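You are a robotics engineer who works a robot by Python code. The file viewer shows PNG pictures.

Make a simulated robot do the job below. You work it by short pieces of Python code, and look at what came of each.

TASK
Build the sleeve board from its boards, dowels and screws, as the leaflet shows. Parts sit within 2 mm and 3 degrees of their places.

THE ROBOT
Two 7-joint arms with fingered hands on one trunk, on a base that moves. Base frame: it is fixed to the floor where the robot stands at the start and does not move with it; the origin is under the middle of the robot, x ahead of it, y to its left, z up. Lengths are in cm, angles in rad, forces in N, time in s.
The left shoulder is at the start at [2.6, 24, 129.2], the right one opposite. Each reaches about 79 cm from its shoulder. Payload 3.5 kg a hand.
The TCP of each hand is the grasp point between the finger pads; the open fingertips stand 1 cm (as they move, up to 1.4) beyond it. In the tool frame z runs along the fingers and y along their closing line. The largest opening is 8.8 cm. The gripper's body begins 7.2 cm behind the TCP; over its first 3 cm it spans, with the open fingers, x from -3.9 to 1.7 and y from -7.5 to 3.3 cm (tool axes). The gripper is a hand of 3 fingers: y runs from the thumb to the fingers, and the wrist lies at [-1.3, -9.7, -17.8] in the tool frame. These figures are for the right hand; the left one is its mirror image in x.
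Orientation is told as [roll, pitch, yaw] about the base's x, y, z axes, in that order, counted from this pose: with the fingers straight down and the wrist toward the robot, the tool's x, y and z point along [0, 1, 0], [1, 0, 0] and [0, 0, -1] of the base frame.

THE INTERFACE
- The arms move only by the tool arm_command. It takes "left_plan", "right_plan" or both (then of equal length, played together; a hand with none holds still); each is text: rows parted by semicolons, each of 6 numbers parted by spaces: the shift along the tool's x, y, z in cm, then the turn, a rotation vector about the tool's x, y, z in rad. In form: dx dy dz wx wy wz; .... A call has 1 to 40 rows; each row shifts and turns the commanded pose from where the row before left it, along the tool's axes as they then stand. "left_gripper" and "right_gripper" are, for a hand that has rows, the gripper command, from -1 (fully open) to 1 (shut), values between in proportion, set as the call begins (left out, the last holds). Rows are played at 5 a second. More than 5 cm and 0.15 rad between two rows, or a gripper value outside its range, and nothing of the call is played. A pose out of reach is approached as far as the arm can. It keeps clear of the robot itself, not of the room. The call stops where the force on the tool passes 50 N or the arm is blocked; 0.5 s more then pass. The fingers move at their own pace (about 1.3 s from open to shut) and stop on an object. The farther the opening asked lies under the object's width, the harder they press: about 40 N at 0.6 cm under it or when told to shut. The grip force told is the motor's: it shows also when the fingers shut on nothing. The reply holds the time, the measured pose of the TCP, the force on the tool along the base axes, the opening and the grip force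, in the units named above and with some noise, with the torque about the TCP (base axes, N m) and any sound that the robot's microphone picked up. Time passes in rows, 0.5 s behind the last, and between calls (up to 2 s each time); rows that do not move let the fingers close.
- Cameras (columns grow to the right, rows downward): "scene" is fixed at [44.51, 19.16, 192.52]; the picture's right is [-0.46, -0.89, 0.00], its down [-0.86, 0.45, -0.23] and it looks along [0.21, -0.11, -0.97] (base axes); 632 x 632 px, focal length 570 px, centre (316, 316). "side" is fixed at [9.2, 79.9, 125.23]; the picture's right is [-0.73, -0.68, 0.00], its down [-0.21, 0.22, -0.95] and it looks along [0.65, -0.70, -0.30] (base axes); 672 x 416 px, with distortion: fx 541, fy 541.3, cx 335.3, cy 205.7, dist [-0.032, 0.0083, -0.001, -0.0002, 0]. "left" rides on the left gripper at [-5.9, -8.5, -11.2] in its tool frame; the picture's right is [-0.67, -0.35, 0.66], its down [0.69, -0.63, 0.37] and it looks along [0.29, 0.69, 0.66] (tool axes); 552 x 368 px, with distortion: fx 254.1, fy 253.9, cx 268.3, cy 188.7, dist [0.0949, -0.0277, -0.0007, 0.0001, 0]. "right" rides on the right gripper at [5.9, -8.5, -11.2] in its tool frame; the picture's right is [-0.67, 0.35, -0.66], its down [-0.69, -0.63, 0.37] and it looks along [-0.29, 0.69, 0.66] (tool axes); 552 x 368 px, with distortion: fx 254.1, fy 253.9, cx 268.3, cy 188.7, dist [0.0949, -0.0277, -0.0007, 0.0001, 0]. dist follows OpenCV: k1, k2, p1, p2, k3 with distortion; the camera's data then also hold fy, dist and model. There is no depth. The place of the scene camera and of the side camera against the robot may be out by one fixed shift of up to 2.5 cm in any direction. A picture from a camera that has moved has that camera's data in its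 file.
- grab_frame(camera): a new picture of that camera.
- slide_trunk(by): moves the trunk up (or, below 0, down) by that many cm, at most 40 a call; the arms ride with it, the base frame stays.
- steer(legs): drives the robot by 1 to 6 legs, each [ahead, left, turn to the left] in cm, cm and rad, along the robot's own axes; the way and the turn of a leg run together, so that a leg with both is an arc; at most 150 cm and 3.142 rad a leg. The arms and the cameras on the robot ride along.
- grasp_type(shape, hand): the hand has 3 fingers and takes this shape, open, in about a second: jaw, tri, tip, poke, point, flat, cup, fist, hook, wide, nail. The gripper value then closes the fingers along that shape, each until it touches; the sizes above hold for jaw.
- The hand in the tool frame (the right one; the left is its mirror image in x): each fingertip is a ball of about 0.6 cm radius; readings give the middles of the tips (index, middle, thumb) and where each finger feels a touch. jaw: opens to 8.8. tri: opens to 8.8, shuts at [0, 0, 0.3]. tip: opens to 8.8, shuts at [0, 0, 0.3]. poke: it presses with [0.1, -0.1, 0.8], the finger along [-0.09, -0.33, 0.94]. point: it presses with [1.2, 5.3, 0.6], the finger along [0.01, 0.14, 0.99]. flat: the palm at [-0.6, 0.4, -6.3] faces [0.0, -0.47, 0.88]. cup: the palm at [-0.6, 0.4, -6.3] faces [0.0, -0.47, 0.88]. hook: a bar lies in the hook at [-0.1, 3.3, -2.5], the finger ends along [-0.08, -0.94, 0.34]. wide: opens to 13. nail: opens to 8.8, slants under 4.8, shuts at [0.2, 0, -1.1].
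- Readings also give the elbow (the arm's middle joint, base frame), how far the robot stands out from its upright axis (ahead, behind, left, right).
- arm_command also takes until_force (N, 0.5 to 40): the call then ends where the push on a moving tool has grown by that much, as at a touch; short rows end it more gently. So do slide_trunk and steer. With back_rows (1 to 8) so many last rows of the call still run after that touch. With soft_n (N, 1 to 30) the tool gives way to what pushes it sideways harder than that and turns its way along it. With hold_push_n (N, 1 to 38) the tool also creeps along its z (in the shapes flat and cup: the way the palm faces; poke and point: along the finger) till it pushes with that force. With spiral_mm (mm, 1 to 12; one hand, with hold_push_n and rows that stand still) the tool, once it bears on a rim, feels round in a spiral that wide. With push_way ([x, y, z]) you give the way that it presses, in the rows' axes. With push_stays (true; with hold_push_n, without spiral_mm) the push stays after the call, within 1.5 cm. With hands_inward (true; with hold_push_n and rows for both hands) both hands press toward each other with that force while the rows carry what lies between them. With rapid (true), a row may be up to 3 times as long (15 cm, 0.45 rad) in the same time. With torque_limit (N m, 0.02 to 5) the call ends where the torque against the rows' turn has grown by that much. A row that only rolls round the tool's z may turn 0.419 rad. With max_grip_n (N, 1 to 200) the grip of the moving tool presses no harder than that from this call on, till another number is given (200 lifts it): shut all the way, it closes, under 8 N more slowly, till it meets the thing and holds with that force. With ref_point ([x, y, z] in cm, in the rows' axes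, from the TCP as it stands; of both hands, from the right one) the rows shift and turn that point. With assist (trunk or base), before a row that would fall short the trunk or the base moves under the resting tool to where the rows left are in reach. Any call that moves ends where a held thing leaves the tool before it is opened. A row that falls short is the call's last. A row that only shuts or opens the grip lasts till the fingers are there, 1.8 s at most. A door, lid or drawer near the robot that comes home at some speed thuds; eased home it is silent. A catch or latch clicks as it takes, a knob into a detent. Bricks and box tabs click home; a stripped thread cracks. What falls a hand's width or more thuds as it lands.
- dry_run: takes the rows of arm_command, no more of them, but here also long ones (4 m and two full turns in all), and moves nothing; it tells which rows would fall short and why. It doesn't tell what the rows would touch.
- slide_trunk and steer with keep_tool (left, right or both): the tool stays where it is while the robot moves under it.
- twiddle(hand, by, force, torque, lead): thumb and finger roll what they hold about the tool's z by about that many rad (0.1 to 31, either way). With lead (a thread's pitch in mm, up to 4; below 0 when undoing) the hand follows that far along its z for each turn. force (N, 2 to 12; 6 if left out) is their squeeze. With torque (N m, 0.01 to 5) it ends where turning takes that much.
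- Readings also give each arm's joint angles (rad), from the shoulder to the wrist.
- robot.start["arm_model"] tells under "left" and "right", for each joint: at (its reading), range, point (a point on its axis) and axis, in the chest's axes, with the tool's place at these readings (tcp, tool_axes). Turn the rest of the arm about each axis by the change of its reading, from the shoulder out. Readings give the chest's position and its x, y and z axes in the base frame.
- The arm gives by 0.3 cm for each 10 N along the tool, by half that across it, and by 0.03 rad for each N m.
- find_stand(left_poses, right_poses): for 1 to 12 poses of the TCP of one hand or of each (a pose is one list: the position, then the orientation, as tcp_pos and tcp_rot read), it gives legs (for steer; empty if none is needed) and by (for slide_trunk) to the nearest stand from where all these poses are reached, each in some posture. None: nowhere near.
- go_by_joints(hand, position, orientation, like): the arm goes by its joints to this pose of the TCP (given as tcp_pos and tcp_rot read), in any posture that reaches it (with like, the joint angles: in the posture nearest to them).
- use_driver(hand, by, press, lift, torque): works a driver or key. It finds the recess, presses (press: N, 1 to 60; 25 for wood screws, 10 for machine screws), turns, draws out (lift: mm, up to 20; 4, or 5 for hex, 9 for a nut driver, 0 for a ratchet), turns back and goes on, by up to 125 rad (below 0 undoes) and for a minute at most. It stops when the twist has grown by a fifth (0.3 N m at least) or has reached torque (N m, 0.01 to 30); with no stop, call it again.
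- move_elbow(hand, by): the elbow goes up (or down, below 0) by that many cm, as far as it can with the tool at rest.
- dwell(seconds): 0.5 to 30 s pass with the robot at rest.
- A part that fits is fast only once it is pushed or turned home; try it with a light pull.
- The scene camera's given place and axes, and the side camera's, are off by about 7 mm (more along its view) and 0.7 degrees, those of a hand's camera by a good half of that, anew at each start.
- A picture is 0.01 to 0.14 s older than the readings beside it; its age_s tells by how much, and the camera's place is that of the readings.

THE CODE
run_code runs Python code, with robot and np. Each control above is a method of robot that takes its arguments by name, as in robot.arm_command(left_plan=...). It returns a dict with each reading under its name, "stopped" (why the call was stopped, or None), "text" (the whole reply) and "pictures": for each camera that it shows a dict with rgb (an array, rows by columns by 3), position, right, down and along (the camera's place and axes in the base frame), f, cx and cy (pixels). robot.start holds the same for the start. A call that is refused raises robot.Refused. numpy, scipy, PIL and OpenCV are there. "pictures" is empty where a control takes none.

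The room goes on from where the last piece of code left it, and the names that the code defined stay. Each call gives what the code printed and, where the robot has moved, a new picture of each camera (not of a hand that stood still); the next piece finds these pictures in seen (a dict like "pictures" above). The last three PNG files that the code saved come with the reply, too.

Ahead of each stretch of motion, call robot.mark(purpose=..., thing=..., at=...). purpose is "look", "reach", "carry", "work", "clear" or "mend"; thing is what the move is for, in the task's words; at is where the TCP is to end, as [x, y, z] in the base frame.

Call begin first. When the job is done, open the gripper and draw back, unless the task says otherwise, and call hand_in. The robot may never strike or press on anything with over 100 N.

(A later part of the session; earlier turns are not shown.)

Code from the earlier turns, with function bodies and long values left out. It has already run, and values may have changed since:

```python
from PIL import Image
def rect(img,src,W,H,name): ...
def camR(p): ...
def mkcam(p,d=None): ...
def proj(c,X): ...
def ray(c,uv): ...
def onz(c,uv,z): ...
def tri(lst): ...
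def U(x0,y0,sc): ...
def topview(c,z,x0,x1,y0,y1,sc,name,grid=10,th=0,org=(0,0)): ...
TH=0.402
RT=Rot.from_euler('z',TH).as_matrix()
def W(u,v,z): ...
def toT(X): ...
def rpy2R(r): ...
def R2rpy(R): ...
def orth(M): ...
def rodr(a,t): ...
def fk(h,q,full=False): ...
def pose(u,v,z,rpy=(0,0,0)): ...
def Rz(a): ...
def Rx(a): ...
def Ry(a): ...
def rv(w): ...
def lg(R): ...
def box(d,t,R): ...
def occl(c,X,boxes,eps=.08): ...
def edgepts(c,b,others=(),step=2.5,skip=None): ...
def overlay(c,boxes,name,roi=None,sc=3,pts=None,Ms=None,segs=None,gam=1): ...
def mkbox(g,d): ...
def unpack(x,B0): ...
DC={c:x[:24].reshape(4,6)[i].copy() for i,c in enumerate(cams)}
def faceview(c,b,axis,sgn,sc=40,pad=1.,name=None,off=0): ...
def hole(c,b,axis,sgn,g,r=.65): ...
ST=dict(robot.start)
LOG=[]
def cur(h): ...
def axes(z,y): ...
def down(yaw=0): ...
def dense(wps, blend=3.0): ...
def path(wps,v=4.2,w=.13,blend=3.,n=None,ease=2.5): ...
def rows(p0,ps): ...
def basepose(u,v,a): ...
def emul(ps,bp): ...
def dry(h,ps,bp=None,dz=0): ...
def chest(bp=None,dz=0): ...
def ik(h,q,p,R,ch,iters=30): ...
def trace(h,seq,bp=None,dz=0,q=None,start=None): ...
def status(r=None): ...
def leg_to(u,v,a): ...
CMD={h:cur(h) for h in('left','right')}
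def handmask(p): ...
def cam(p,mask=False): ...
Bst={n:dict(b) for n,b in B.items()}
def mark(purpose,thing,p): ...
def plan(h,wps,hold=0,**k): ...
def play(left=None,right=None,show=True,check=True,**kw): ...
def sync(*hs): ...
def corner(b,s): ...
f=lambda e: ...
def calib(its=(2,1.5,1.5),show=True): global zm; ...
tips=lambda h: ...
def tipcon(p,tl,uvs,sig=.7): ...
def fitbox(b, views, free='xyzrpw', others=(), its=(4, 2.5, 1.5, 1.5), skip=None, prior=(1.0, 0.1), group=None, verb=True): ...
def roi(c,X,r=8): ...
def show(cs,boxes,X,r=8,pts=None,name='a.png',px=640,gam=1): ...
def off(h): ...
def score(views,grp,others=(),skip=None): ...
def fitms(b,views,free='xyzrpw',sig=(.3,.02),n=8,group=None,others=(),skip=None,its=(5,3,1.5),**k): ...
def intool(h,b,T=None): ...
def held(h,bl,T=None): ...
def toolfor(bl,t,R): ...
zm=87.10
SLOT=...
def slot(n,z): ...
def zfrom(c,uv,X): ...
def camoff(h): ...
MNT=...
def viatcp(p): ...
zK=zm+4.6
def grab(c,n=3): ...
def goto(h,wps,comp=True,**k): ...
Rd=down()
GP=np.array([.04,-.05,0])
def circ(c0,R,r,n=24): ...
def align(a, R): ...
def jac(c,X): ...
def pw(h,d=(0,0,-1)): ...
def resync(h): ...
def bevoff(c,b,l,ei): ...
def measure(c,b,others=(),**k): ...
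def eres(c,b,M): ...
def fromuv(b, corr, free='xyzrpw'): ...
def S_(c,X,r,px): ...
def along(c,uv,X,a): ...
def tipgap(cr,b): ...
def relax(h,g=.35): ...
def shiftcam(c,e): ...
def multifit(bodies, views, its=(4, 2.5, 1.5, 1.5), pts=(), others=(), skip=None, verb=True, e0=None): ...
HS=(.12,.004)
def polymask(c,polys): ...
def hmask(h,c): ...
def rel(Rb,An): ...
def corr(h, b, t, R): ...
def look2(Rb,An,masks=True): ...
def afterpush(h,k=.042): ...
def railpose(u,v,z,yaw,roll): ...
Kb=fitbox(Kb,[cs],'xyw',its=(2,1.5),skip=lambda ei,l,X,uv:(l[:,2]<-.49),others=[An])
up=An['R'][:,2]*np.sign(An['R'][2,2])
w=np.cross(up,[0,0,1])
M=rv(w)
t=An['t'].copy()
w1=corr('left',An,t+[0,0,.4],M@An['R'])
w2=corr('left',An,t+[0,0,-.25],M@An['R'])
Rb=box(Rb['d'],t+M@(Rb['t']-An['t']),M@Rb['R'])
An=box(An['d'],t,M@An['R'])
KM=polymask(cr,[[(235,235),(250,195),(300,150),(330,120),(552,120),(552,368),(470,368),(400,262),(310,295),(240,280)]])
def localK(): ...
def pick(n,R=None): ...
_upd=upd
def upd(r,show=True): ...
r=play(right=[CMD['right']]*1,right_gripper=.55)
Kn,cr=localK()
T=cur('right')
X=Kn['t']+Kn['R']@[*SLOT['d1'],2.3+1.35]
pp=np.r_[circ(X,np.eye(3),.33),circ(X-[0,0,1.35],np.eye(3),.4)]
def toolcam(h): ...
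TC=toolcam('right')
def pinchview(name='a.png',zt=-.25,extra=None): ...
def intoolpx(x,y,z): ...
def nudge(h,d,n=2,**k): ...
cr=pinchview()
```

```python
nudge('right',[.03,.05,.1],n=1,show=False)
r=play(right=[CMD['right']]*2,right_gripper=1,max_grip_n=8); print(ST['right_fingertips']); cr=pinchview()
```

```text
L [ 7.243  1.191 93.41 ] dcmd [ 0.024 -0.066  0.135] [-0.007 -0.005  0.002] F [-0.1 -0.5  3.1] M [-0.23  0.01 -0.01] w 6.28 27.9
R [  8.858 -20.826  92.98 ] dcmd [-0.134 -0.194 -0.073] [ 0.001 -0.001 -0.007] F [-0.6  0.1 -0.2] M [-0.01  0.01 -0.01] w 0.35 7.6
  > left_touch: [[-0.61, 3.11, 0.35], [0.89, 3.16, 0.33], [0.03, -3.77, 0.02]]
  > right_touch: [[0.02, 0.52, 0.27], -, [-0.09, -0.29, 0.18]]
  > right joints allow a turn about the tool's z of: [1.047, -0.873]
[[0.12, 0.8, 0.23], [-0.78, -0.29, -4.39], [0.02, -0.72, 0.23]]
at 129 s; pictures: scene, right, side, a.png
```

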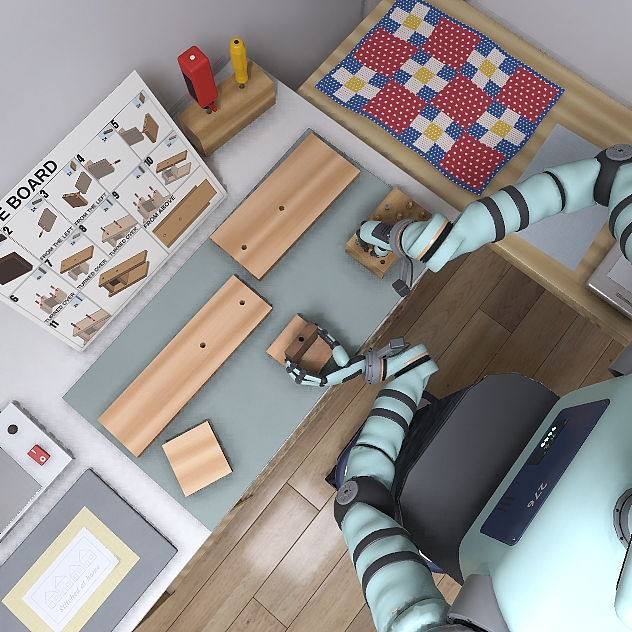

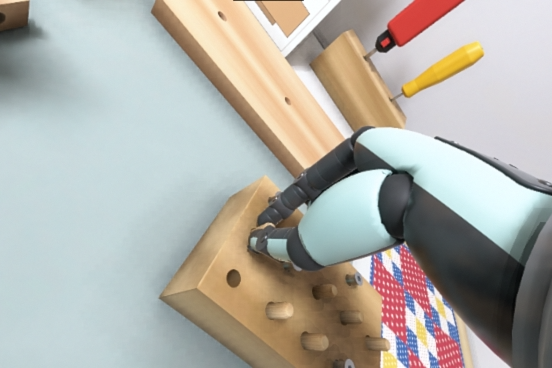

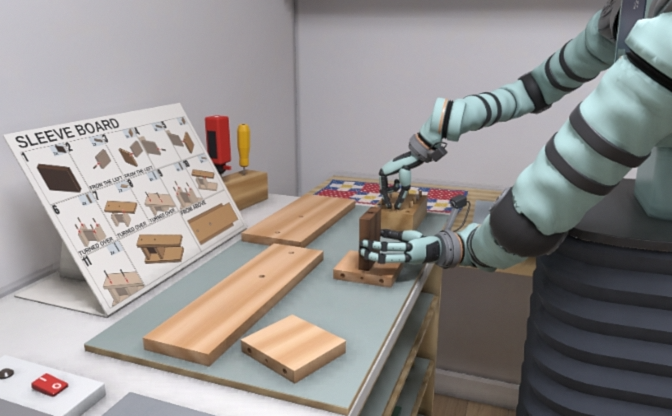

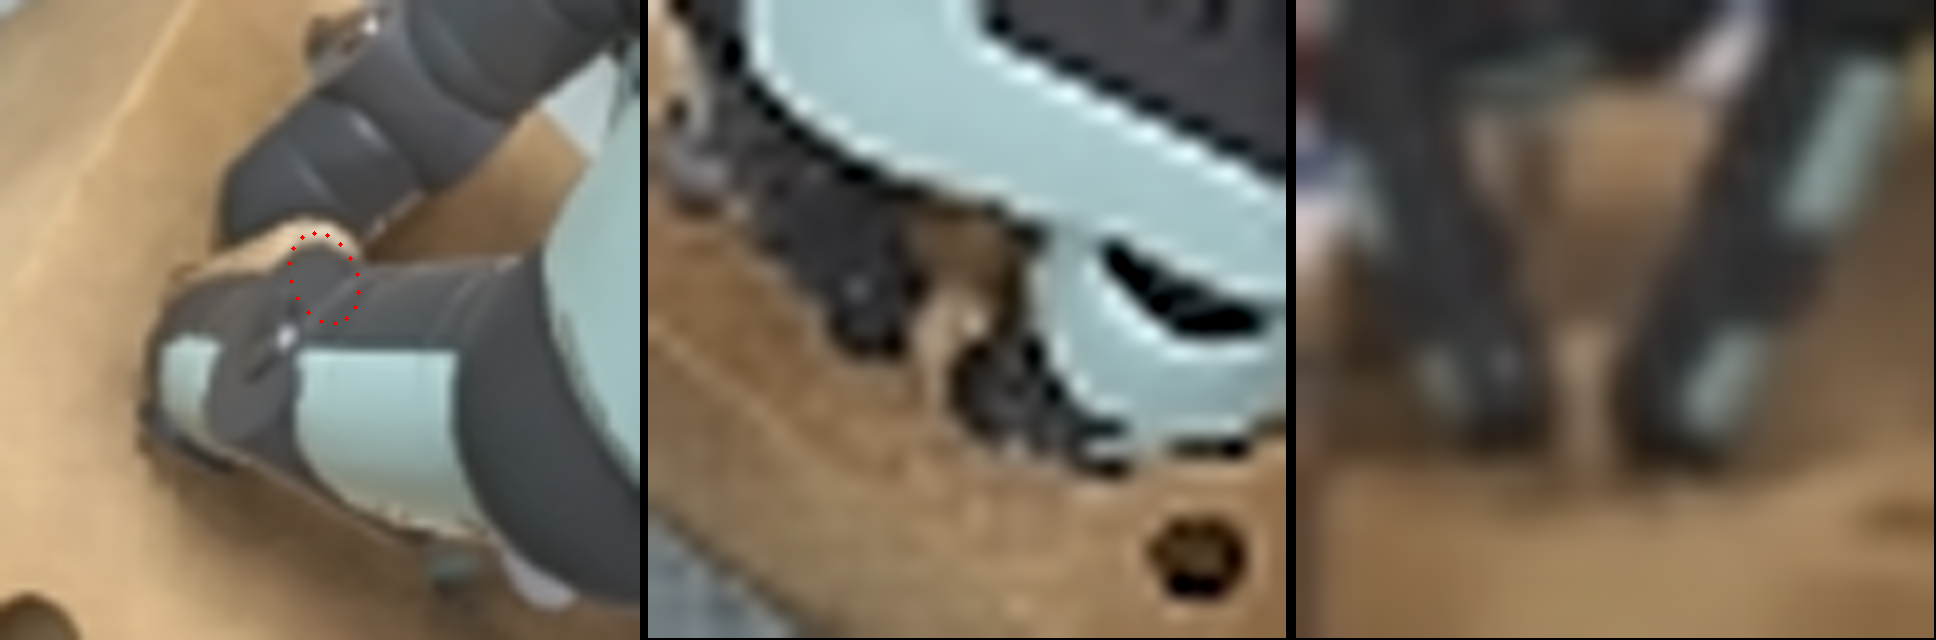

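```python
cs,cd,cl=[cam(grab(c,3)) for c in('scene','side','left')]; cl['mask']=hmask('left',cl); cl['sig']=HS
G,Cs=multifit([(An,[An],[.2,.2,.02,.004,.004,.03]),(Rb,[Rb],[.2,.2,.03,.02,.02,.03])],[cl,cd,cs],its=(4,2.5,1.5)); An,Rb=G[0][0],G[1][0]; print(RT.T@An['R'],RT.T@Rb['R'])
H=Rb['t']-Rb['R']@[4.5,0,0]; print(toT(H))
tip0=np.array([.03,0,2.65])
def carry_dowel(H,R=None,zsafe=None):
    R=Rd if R is None else R
    p0,r0=CMD['right']; pg=H+[0,0,.55]-R@tip0; zs=zsafe or pg[2]+1.3
    d=(pg-p0)*[1,1,0]; d/=np.linalg.norm(d)
    mark('carry','dowel',pg-[0,0,1])
    a=plan('right',[(p0+[0,0,2.0],r0)],v=.8,ease=1.5)[:-1]
    b_=path([a[-1],(p0+[0,0,3.5],r0),(np.r_[(p0+d*4)[:2],zs],r0),(np.r_[(pg-d*1.5)[:2],zs],R),(pg,R)],v=3.5,blend=1.5,ease=2)
    r=play(right=a+b_); print(ST['right_fingertips'])
def hoverview(H,boxes=(),name='a.png'):
    cr=cam(grab('right',3)); T=cur('right'); X=T[0]+T[1]@tip0
    pp=np.r_[circ(X,T[1],.4,16),circ(T[0]+T[1]@[.03,0,-.3],T[1],.33,16)]
    ims=[overlay(cr,[],None,roi=(220,205,290,269),sc=10,pts=pp,gam=.85)]
    for c in('side','scene'):
        c=cam(grab(c,5)); q=roi(c,H+[0,0,1.5],2.5); o=overlay(c,[],None,roi=q,sc=640/(q[2]-q[0]),pts=circ(H,np.eye(3),.4,8)); z=np.zeros((640,648,3),np.uint8); o=o[:640,:640]; z[:o.shape[0],8:8+o.shape[1]]=o; ims.append(z)
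    Image.fromarray(np.concatenate(ims,1)).save(name); return cr
carry_dowel(H); cr=hoverview(H)
cl=cam(grab('left',3)); overlay(cl,[],'b.png',roi=(300,110,440,250),sc=6,gam=.8,pts=np.r_[circ(H,np.eye(3),.4,8),circ(cur('right')[0]+cur('right')[1]@tip0,np.eye(3),.4,12)]);
```

```text
body 0 [ 7.564  1.064 88.013] moved [-0.016  0.012 -0.    -0.003 -0.005 -0.003]
 body 1 [ 7.609  0.974 93.431] moved [-0.03  -0.102  0.003 -0.007 -0.005 -0.005]
 view 0 [ 0.117  0.107 -0.072 -0.001 -0.     0.006] [(0, 0, 49, 0.08), (1, 0, 132, 0.1)]
 view 1 [-0.005  0.002  0.003  0.     0.    -0.   ] [(0, 0, 124, 0.11), (1, 0, 111, 0.21)]
 view 2 [-0.006 -0.01   0.    -0.     0.    -0.   ] [(0, 0, 36, 0.05), (1, 0, 95, 0.14)]
[[ 1.     0.013  0.005]
 [ 0.013 -1.    -0.003]
 [ 0.005  0.003 -1.   ]] [[-0.005 -0.004 -1.   ]
 [-0.006 -1.     0.004]
 [-1.     0.006  0.005]]
[ 7.631  1.003 97.931]
STOPPED: stopped in row 14 (right hand): the held thing left the tool; the commanded pose is now the measured one
L [ 7.258  1.25  93.45 ] dcmd [ 0.038 -0.007  0.175] [-0.01   0.001  0.001] F [-0.3 -1.3 -0.5] M [-0.11  0.   -0.02] w 6.28 27.6
R [  7.776   1.062 101.39 ] dcmd [0.144 0.089 0.259] [ 0.001 -0.001 -0.007] F [ 0.3 -0.1  0.2] M [ 0.03 -0.02  0.03] w 0.0 5.3
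  > left_touch: [[-0.55, 3.23, 0.32], [0.89, 3.19, 0.35], [-0.02, -3.84, -0.02]]
  > right joints allow a turn about the tool's z of: [0.349, -5.585]
  > heard: thud
  > stopped in row 14 (right hand): the held thing left the tool; the commanded pose is now the measured one
[[0.08, 0.53, 0.46], [-0.67, -0.35, -3.91], [-0.01, -0.55, 0.28]]
at 134 s; pictures: scene, right, side, a.png, b.png
```

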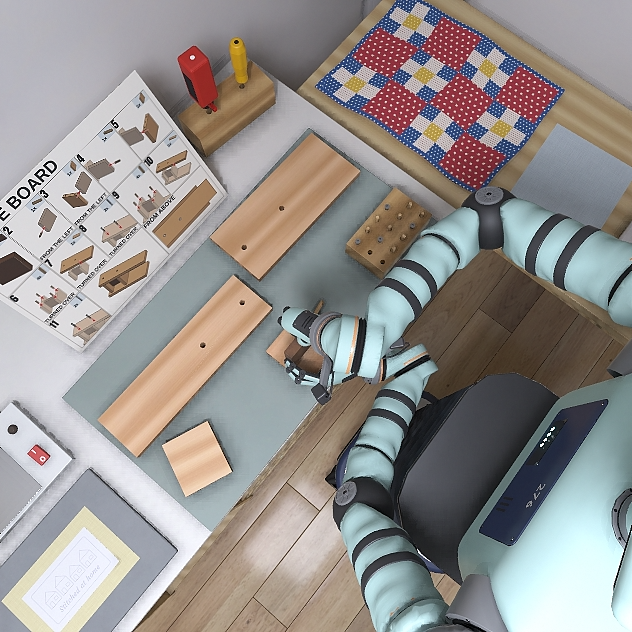

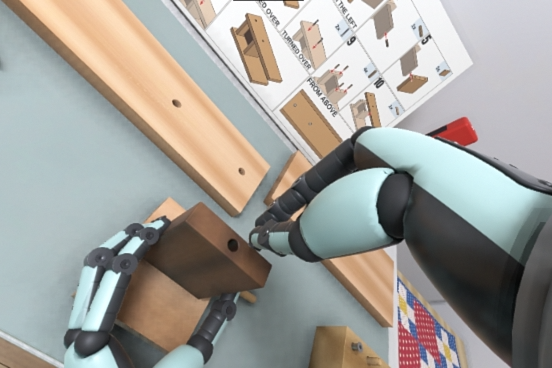

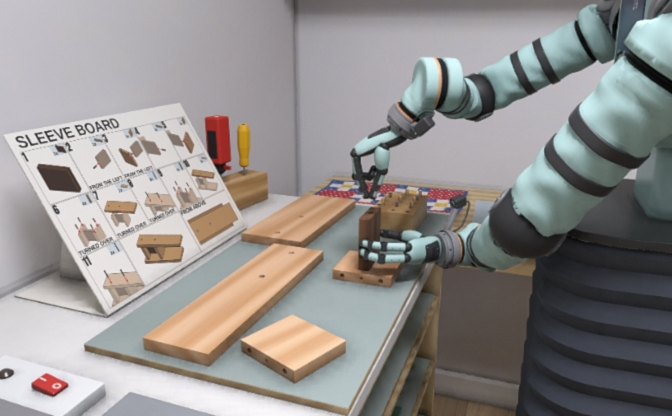

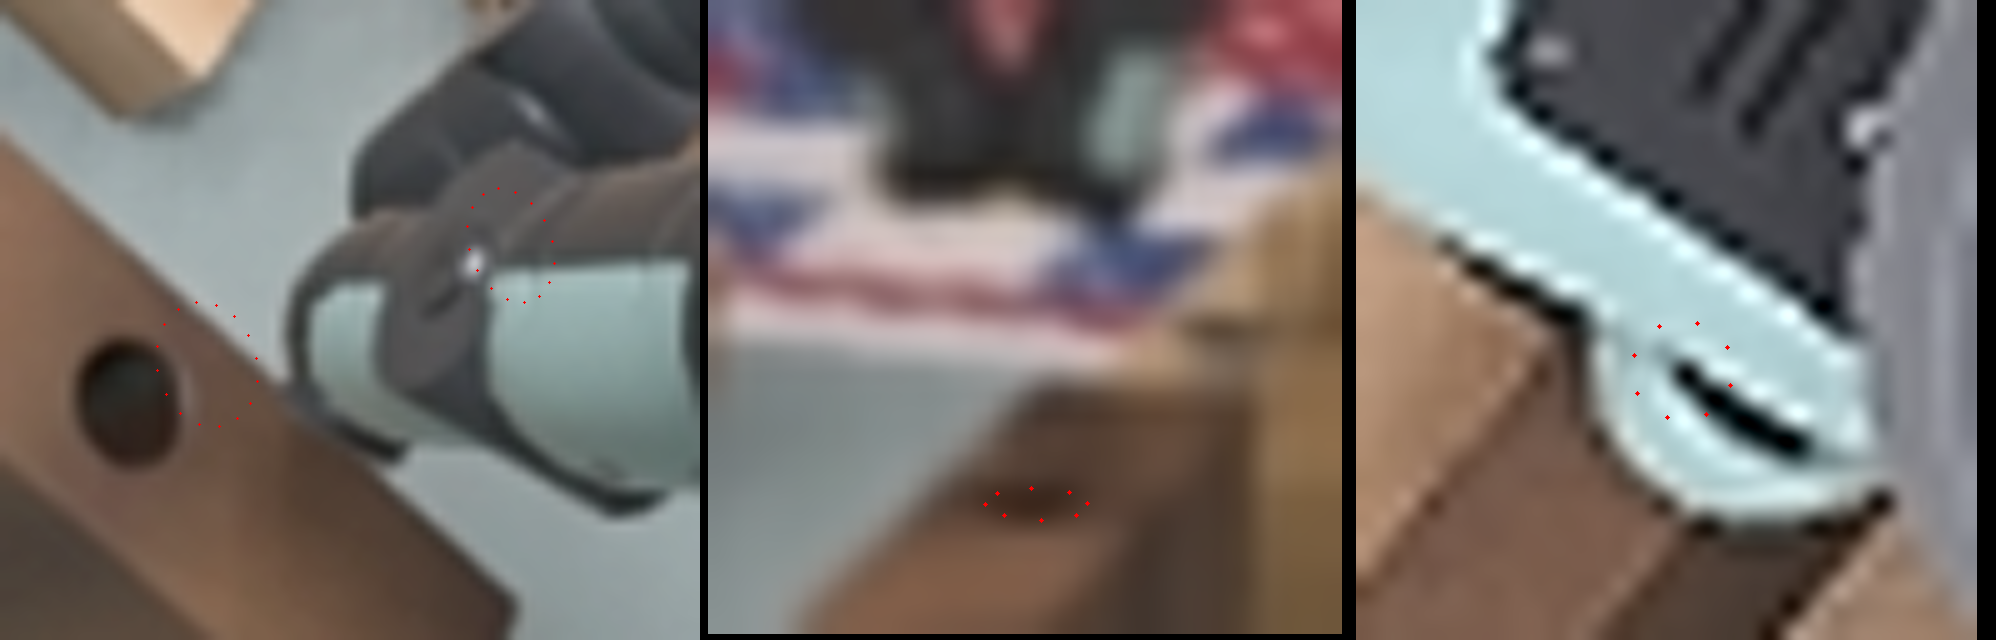

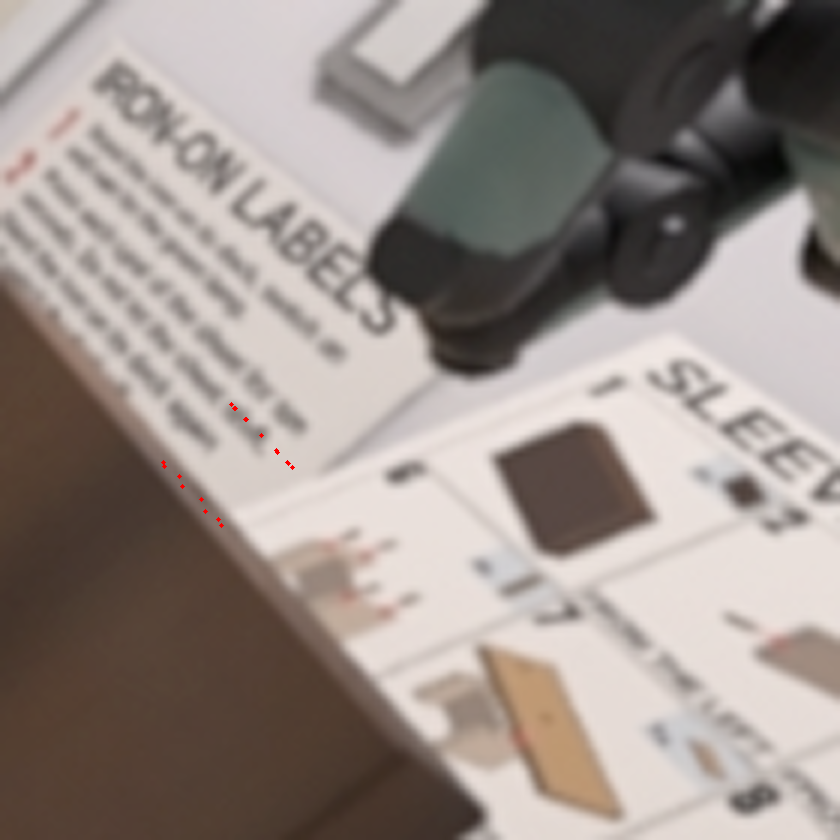

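```python
sync('right')
cs,cd,cr,cl=[cam(grab(c,5)) for c in('scene','side','right','left')]
overlay(cs,[An,Rb],'a.png',roi=(280,270,360,350),sc=10,gam=.8); overlay(cr,[An,Rb],'b.png',roi=(190,250,300,340),sc=9,gam=.8)
for l in LOG[-4:]: print(l['clock'],l['right_fingertips'],l['right_gripper_force'])
```

```text
125.3 [[-0.02, 1.53, 0.37], [-0.64, -0.25, -4.04], [0.1, -1.72, 0.27]] 0.0
126.2 [[-0.02, 1.53, 0.37], [-0.64, -0.25, -4.04], [0.03, -1.7, 0.2]] 0.0
127.9 [[0.12, 0.8, 0.23], [-0.78, -0.29, -4.39], [0.02, -0.72, 0.23]] 7.6
134.1 [[0.08, 0.53, 0.46], [-0.67, -0.35, -3.91], [-0.01, -0.55, 0.28]] 5.3
at 134 s; pictures: a.png, b.png
```

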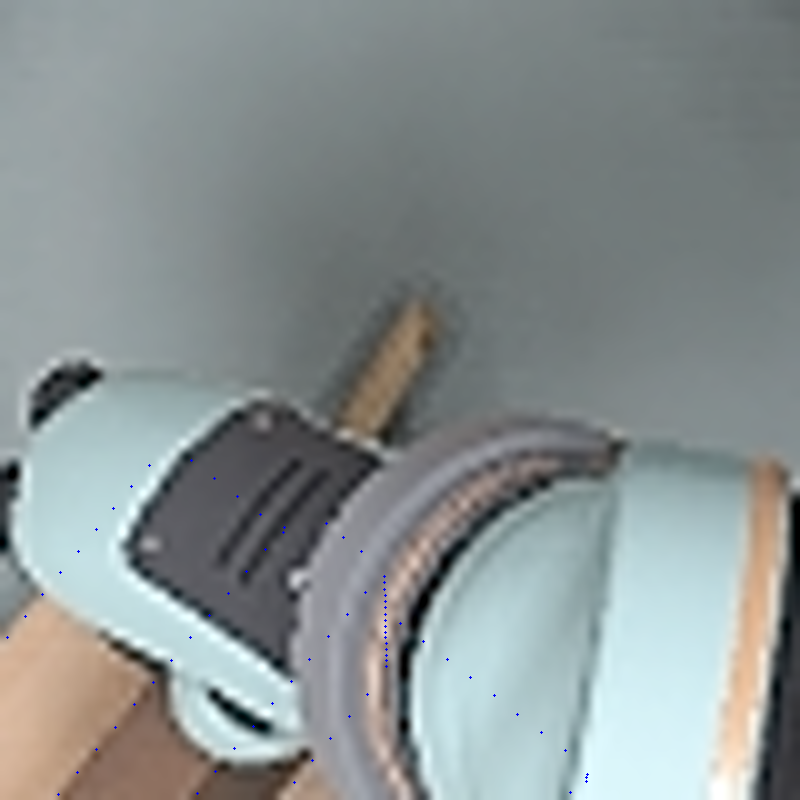

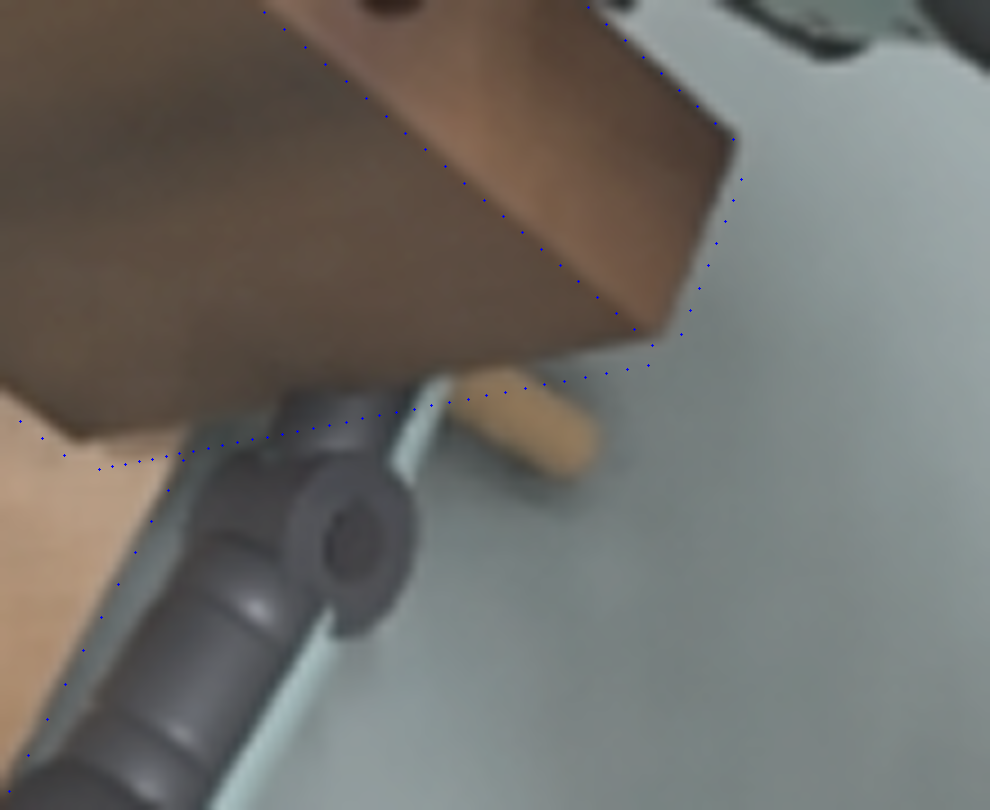

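```python
e1=onz(cs,[(280+425/10,270+308/10),(280+358/10,270+420/10)],zm+.4); print(toT(e1))
Bb=Bst['B']; yB=lg(Bb['R'])[2]-TH; relax('left',.5)
mark('clear','rail',Bb['t']+[0,0,8])
play(left=[CMD['left']],left_gripper=-1,show=False)
p0,r0=CMD['left']
wl=[(p0-4*r0[:,2]+[0,0,.5],r0),(W(2,10,100),r0@rv(.4*lg(r0.T@down(yB)))),(W(7,23,99),r0@rv(.85*lg(r0.T@down(yB)))),(Bb['t']+[0,0,6],down(yB))]
psL=plan('left',wl,blend=2.5); trace('left',psL[3::4]); print(len(psL))
p1,r1=CMD['right']
psR=plan('right',[(W(10.5,-6,101.5),down(.05)),(W(11.5,-8,96),down(.15))],n=9,blend=2)
r=play(left=psL,right=[CMD['right']]*8+psR,right_gripper=.4); relax('left');relax('right')
r=upd(robot.grasp_type(shape='nail',hand='right'),False); print(ST['right_fingertips'])
cs,cd,cr,cl=[cam(grab(c,4)) for c in('scene','side','right','left')]
overlay(cs,[An,Rb],'a.png',roi=(260,270,360,380),sc=8,gam=.8); overlay(cr,[An,Rb],'b.png',sc=2.5,gam=.8)
```

```text
[[10.746 -8.747 87.513]
 [10.349 -6.229 87.513]]
[ 0.53  0.16 -1.53  1.48  0.26 -2.83 -1.81] 0.00 0.000 elbow [-18.  24. 103.] wrist [-16.  -3.  93.]
[ 0.78  0.55 -1.77  2.03  0.34 -2.68 -2.27] 0.00 0.000 elbow [-12.  34. 110.] wrist [-18.   8. 100.]
[ 1.32  0.8  -2.25  2.3   0.34 -2.21 -2.51] 0.00 0.000 elbow [ -5.  38. 125.] wrist [-15.  18. 106.]
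[ 1.72  0.98 -2.57  2.27 -0.06 -1.34 -3.  ] 0.79 0.017 elbow [ -7.  40. 137.] wrist [ -9.  26. 112.]
[ 1.94  0.92 -2.57  2.02 -0.48 -0.63 -3.  ] 13.97 0.315 elbow [ -7.  36. 142.] wrist [  1.  26. 117.]
22
Traceback (most recent call last):
  File "code69", line 11, in <module>
    r=play(left=psL,right=[CMD['right']]*8+psR,right_gripper=.4); relax('left');relax('right')
  File "code14", line 12, in play
    if 'fall short' in t or 'every row is in reach' not in t: raise Exception(t)
                                                              ^^^^^^^^^^^^^^^^^^
Exception: left hand would fall short: row 17, 18, 19, 20, 21 (row 17: joint 3, 7 at its end (1 is at the shoulder); short by 1.7 cm and 0.122 rad; another posture of the arm reaches the last pose; with assist the robot looks for a place from which the rows are in reach)
left fingertips at the last pose, as now bent (base frame): [[59.0, 37.8, 93.8], [59.1, 39.2, 93.6], [49.0, 38.2, 93.8]]
right fingertips at the last pose, as now bent (base frame): [[70.2, 6.1, 95.6], [70.0, 5.0, 100.3], [69.5, 5.4, 95.7]]
at 136 s; pictures: scene, left, side
```

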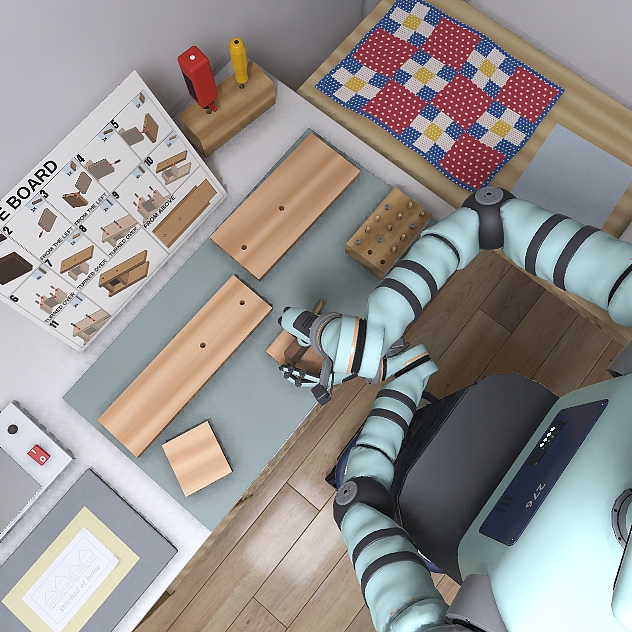

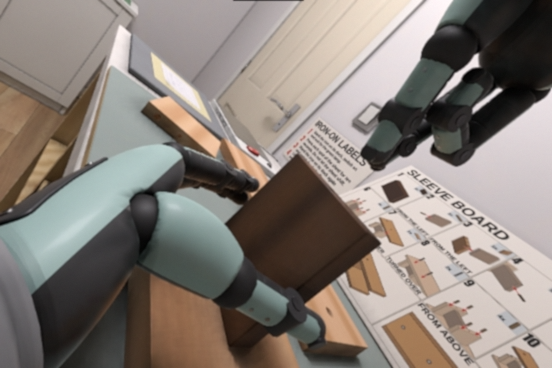

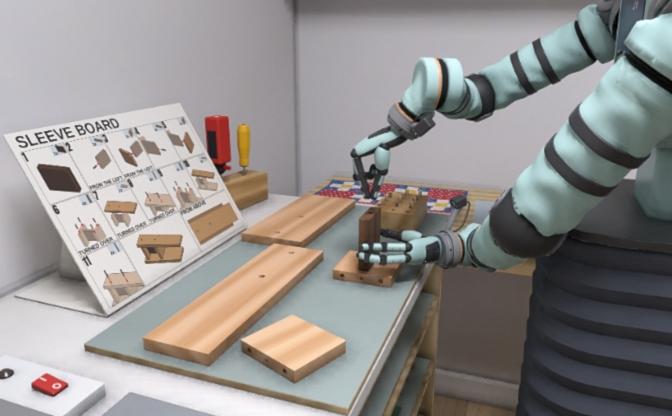

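```python
def jpath(h,q0,q1,n=7):
    cp,cR=chest(); return [(cp+cR@fk(h,q)[0],cR@fk(h,q)[1]) for q in np.linspace(q0,q1,n)]
ch=chest()
qa=ik('left',ST['left_joint angles'],p0-4*r0[:,2]+[0,0,.5],r0,ch)[0]
qb,e1_,e2_,el,wr=ik('left',[.5,.1,-.2,1.8,1.2,-2.2,.7],Bb['t']+[0,0,6],down(yB),ch,60); print(qa,qb,e1_,e2_)
JP=jpath('left',qa,qb)
for p,R in JP: print(toT(p),RT.T@R[:,2],RT.T@R[:,1])
```

```text
[ 0.429 -0.103 -1.345  1.09   0.001 -2.68  -1.69 ] [ 0.172  0.385  0.058  1.874  1.094 -1.665  0.24 ] 1.7404671430534633e-14 1.9895193282063802e-16
[ 3.249  1.171 93.595] [0.998 0.021 0.067] [-0.022  1.     0.019]
[ 4.872  8.883 88.945] [ 0.948  0.317 -0.03 ] [-0.286  0.807 -0.517]
[ 4.653 15.144 85.115] [ 0.759  0.625 -0.181] [-0.436  0.281 -0.855]
[ 4.147 19.43  82.96 ] [ 0.438  0.8   -0.411] [-0.272 -0.318 -0.908]
[ 4.76  22.237 83.308] [ 0.107  0.726 -0.68 ] [ 0.162 -0.687 -0.708]
[ 6.91  24.75  86.869] [-0.068  0.416 -0.907] [ 0.634 -0.684 -0.361]
[ 9.654 27.99  94.013] [ 0.  0. -1.] [ 0.923 -0.384  0.   ]
at 136 s; pictures: none, as the robot has not moved
```

```python
pos=[p0-4.5*r0[:,2]+[0,0,.5],W(2.5,8,95),W(3,14,97.5),W(4,19,99),W(5.5,23,99),W(7.5,26,97.5),Bb['t']+[0,0,6]]
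psL=plan('left',[(p,R) for p,(_,R) in zip(pos,JP)],blend=2); print(len(psL))
psR=plan('right',[(W(10,-6,101.5),down(.1)),(W(10.5,-9,96),down(.16))],n=7,blend=2)
r=play(left=[CMD['left']]*2+psL,right=psR,right_gripper=.4); relax('left');relax('right')
r=upd(robot.grasp_type(shape='nail',hand='right'),False); print(ST['right_fingertips'])
cs,cd,cr,cl=[cam(grab(c,4)) for c in('scene','side','right','left')]
overlay(cs,[An,Rb],'a.png',roi=(260,270,360,380),sc=8,gam=.8); overlay(cr,[An,Rb],'b.png',sc=2.5,gam=.8);
```

```text
35
Traceback (most recent call last):
  File "code71", line 5, in <module>
    r=play(left=[CMD['left']]*2+psL,right=psR,right_gripper=.4); relax('left');relax('right')
  File "code14", line 12, in play
    if 'fall short' in t or 'every row is in reach' not in t: raise Exception(t)
                                                              ^^^^^^^^^^^^^^^^^^
Exception: left hand would fall short: row 17, 18, 19, 20, 21, 22, 23, 24, 25, 26, 27, 28, 29, 30, 31, 32, 33, 34, 35, 36 (row 17: the arm would meet the robot's body; short by 0.8 cm and 0.087 rad; another posture of the arm reaches the last pose; with assist the robot looks for a place from which the rows are in reach)
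left fingertips at the last pose, as now bent (base frame): [[59.0, 37.8, 93.8], [59.1, 39.2, 93.6], [49.0, 38.2, 93.8]]
right fingertips at the last pose, as now bent (base frame): [[69.6, 4.7, 95.5], [69.5, 3.7, 100.2], [69.0, 4.1, 95.6]]
at 136 s; pictures: scene, side
```

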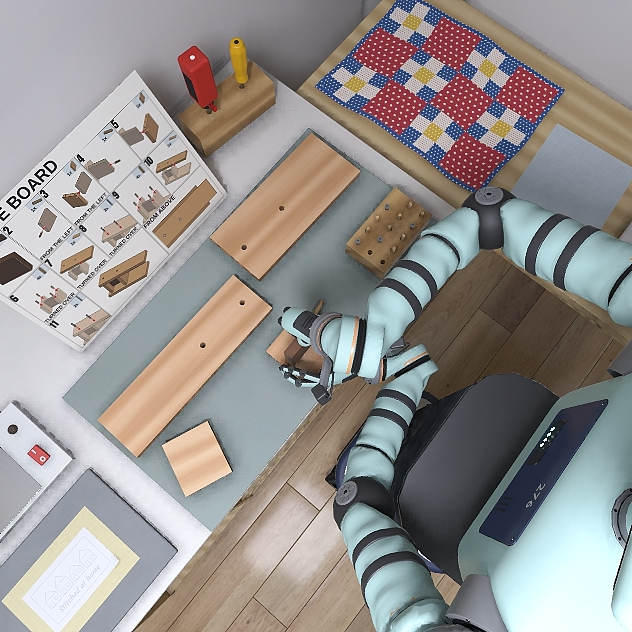

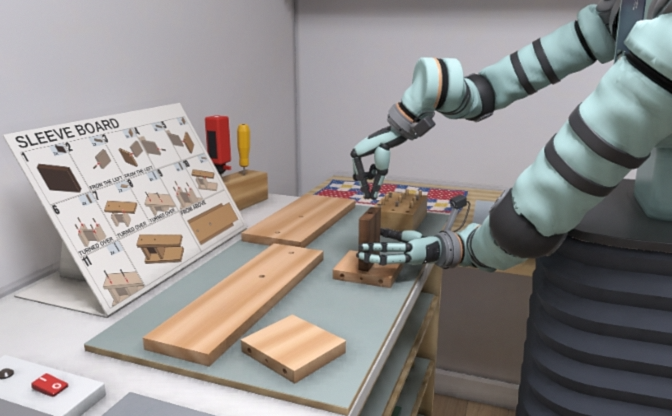

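```python
mark('mend','fallen dowel',W(10.5,-7.5,88))
r=play(right=psR,right_gripper=.4); relax('right')
r=upd(robot.grasp_type(shape='nail',hand='right'),False); print(ST['right_fingertips'])
print(robot.dry_run(left_plan=rows(CMD['left'],psL))['text'])
trace('left',psL[3::4])
cs,cd,cr,cl=[cam(grab(c,4)) for c in('scene','side','right','left')]
overlay(cs,[An,Rb],'a.png',roi=(260,270,360,380),sc=8,gam=.8); overlay(cr,[An,Rb],'b.png',sc=2.5,gam=.8);
```

```text
L [ 7.309  1.217 93.28 ] dcmd [ 0.07  -0.036 -0.083] [-0.    -0.002  0.   ] F [ 0.  -1.   0.4] M [-0.01 -0.03  0.01] w 8.74 0.0
R [10.385 -9.207 95.88 ] dcmd [-0.115 -0.207 -0.12 ] [ 0.005 -0.002  0.001] F [ 0.6 -0.1  0.2] M [-0.01  0.01  0.02] w 2.68 0.1
  > right joints allow a turn about the tool's z of: [1.222, -5.061]
[[-0.04, 4.88, 0.18], [-0.72, -0.32, -3.97], [0.04, -4.85, 0.16]]
left hand would fall short: row 15, 16, 17, 18, 19, 20, 21, 22, 23, 24, 25, 26, 27, 28, 29, 30, 31, 32, 33, 34 (row 15: the arm would meet the robot's body; short by 0.7 cm and 0.087 rad; another posture of the arm reaches the last pose; with assist the robot looks for a place from which the rows are in reach)
left fingertips at the last pose, as now bent (base frame): [[59.0, 37.8, 93.8], [59.1, 39.2, 93.6], [49.0, 38.2, 93.8]]
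[ 0.39 -0.06 -1.26  1.25  0.18 -2.82 -1.47] 0.00 0.000 elbow [-22.  18. 101.] wrist [-14.  -8.  94.]
[ 0.24 -0.06 -0.97  1.54  0.08 -2.67 -1.47] 0.00 0.000 elbow [-25.  19. 100.] wrist [-10.  -6. 101.]
[ 0.16 -0.16 -0.66  1.74  0.03 -2.57 -1.44] 0.00 0.000 elbow [-27.  16. 100.] wrist [ -6.  -1. 108.]
[ 0.18 -0.32 -0.35  1.84  0.03 -2.5  -1.33] 0.00 0.000 elbow [-27.  13. 101.] wrist [ -2.   4. 113.]
[ 0.3  -0.4  -0.02  1.91  0.16 -2.5  -1.12] 0.58 0.015 elbow [-24.  11. 103.] wrist [  2.  11. 116.]
[ 0.43 -0.4   0.27  1.94  0.38 -2.53 -0.81] 0.41 0.010 elbow [-21.  11. 104.] wrist [  4.  18. 118.]
[ 0.51 -0.38  0.53  1.95  0.54 -2.43 -0.57] 0.00 0.000 elbow [-19.  12. 104.] wrist [  4.  25. 118.]
[ 0.47 -0.3   0.67  1.92  0.72 -2.19 -0.36] 0.00 0.000 elbow [-19.  15. 103.] wrist [  2.  31. 114.]
at 139 s; pictures: scene, right, side, a.png, b.png
```

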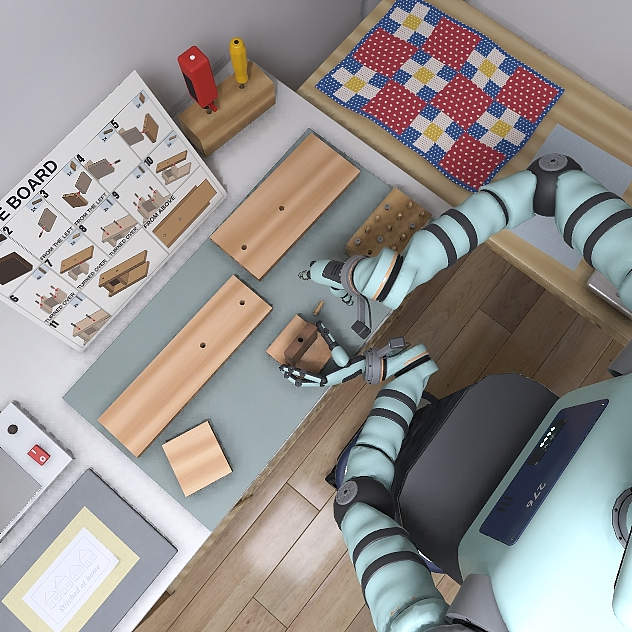

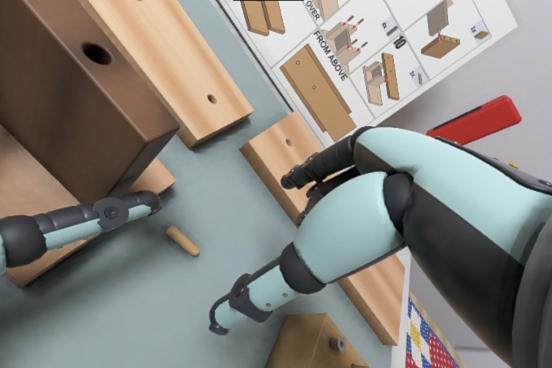

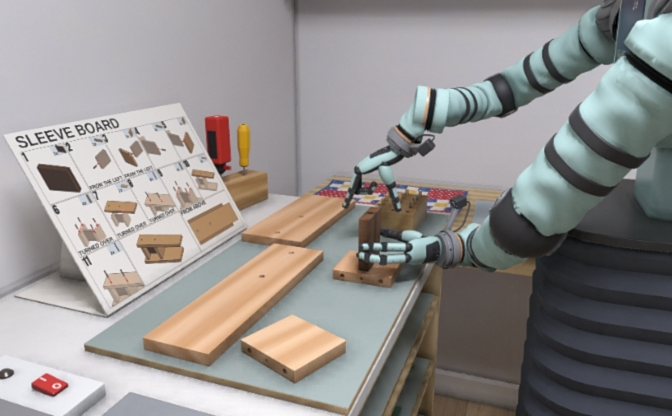

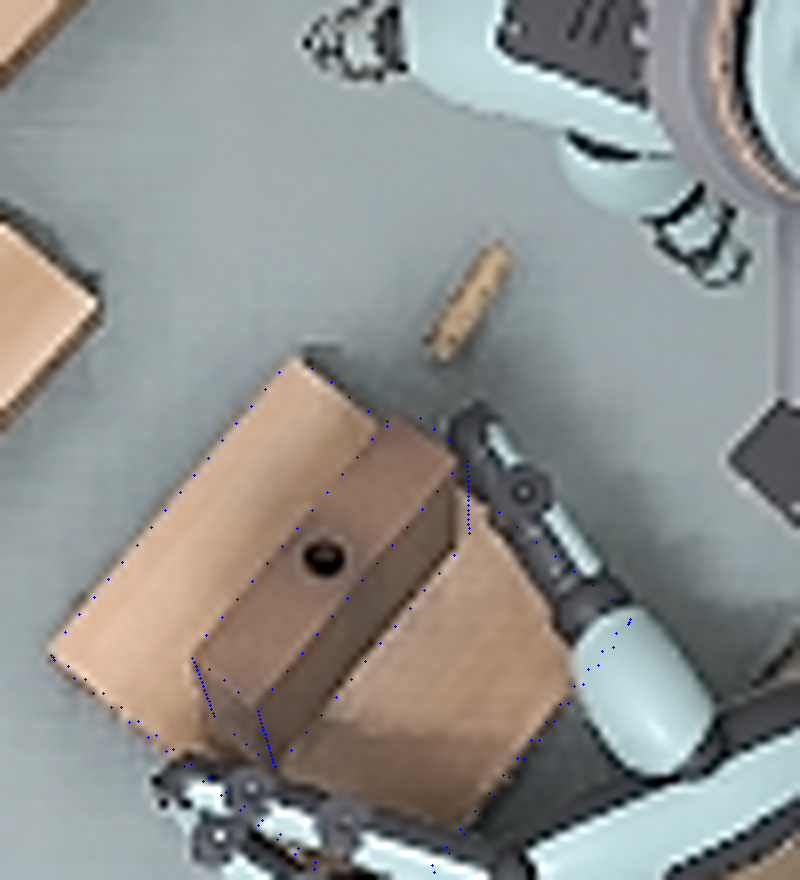

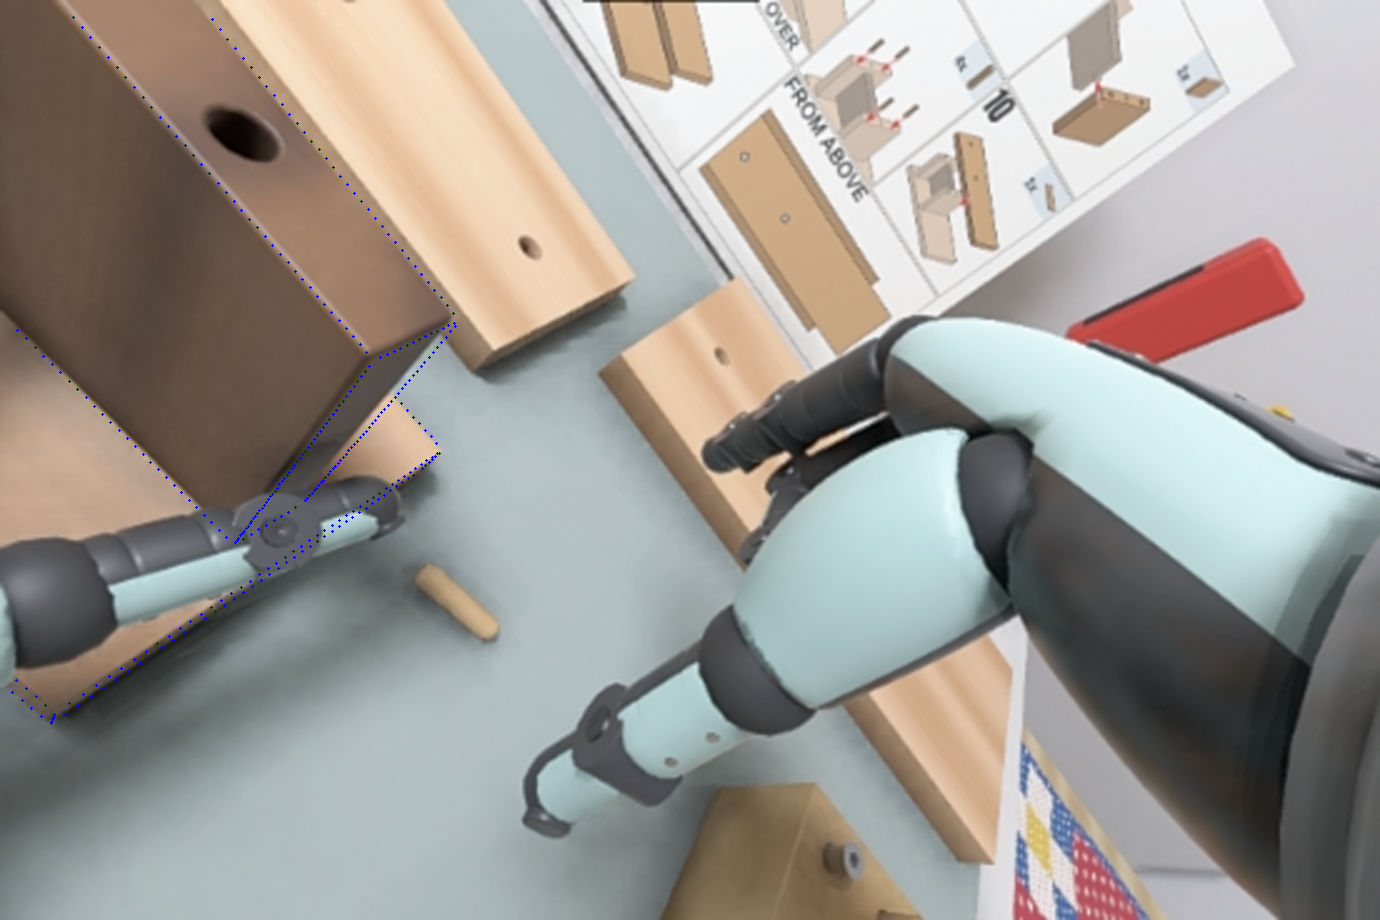

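```python
def tryL(wps):
    ps=plan('left',wps,blend=2); t=robot.dry_run(left_plan=rows(CMD['left'],ps[:40]))['text'].split('\n')[0]; return len(ps),t[:140],ps
for k,(dv,du,zz) in enumerate([(6,0,95),(10,0,95),(10,4,95),(6,-4,95),(14,0,94),(10,-3,97)]):
    pos=[p0-4.5*r0[:,2]+[0,0,.5],W(2.5+du*.3,8+dv*.6,zz-1),W(3+du,14+dv,zz),W(4+du,19+dv,zz),W(5.5+du,23+dv*.8,zz),W(7.5+du*.5,26+dv*.4,zz),Bb['t']+[0,0,6]]
    print(dv,du,zz,tryL([(p,R) for p,(_,R) in zip(pos,JP)])[:2])
Ru0=axes([1,0,0],[0,0,-1])
for nm,w in (('a',[(pos[0],r0),(W(3,16,96),Ru0),(W(6,24,97),axes([.6,-.1,-.8],[-.2,-1,0])),(Bb['t']+[0,0,6],down(yB))]),('b',[(pos[0],r0),(W(3,18,96),axes([1,.1,-.1],[0,-.2,-1])),(W(6,26,97),axes([.6,.3,-.75],[0,-.9,-.4])),(Bb['t']+[0,0,6],down(yB))])):
    print(nm,tryL(w)[:2])
```

```text
6 0 95 (35, 'every row is in reach')
10 0 95 (35, 'every row is in reach')
10 4 95 (35, 'every row is in reach')
6 -4 95 (35, 'every row is in reach')
14 0 94 (35, 'every row is in reach')
10 -3 97 (35, 'every row is in reach')
a (40, 'every row is in reach')
b (38, 'every row is in reach')
at 139 s; pictures: scene, side
```

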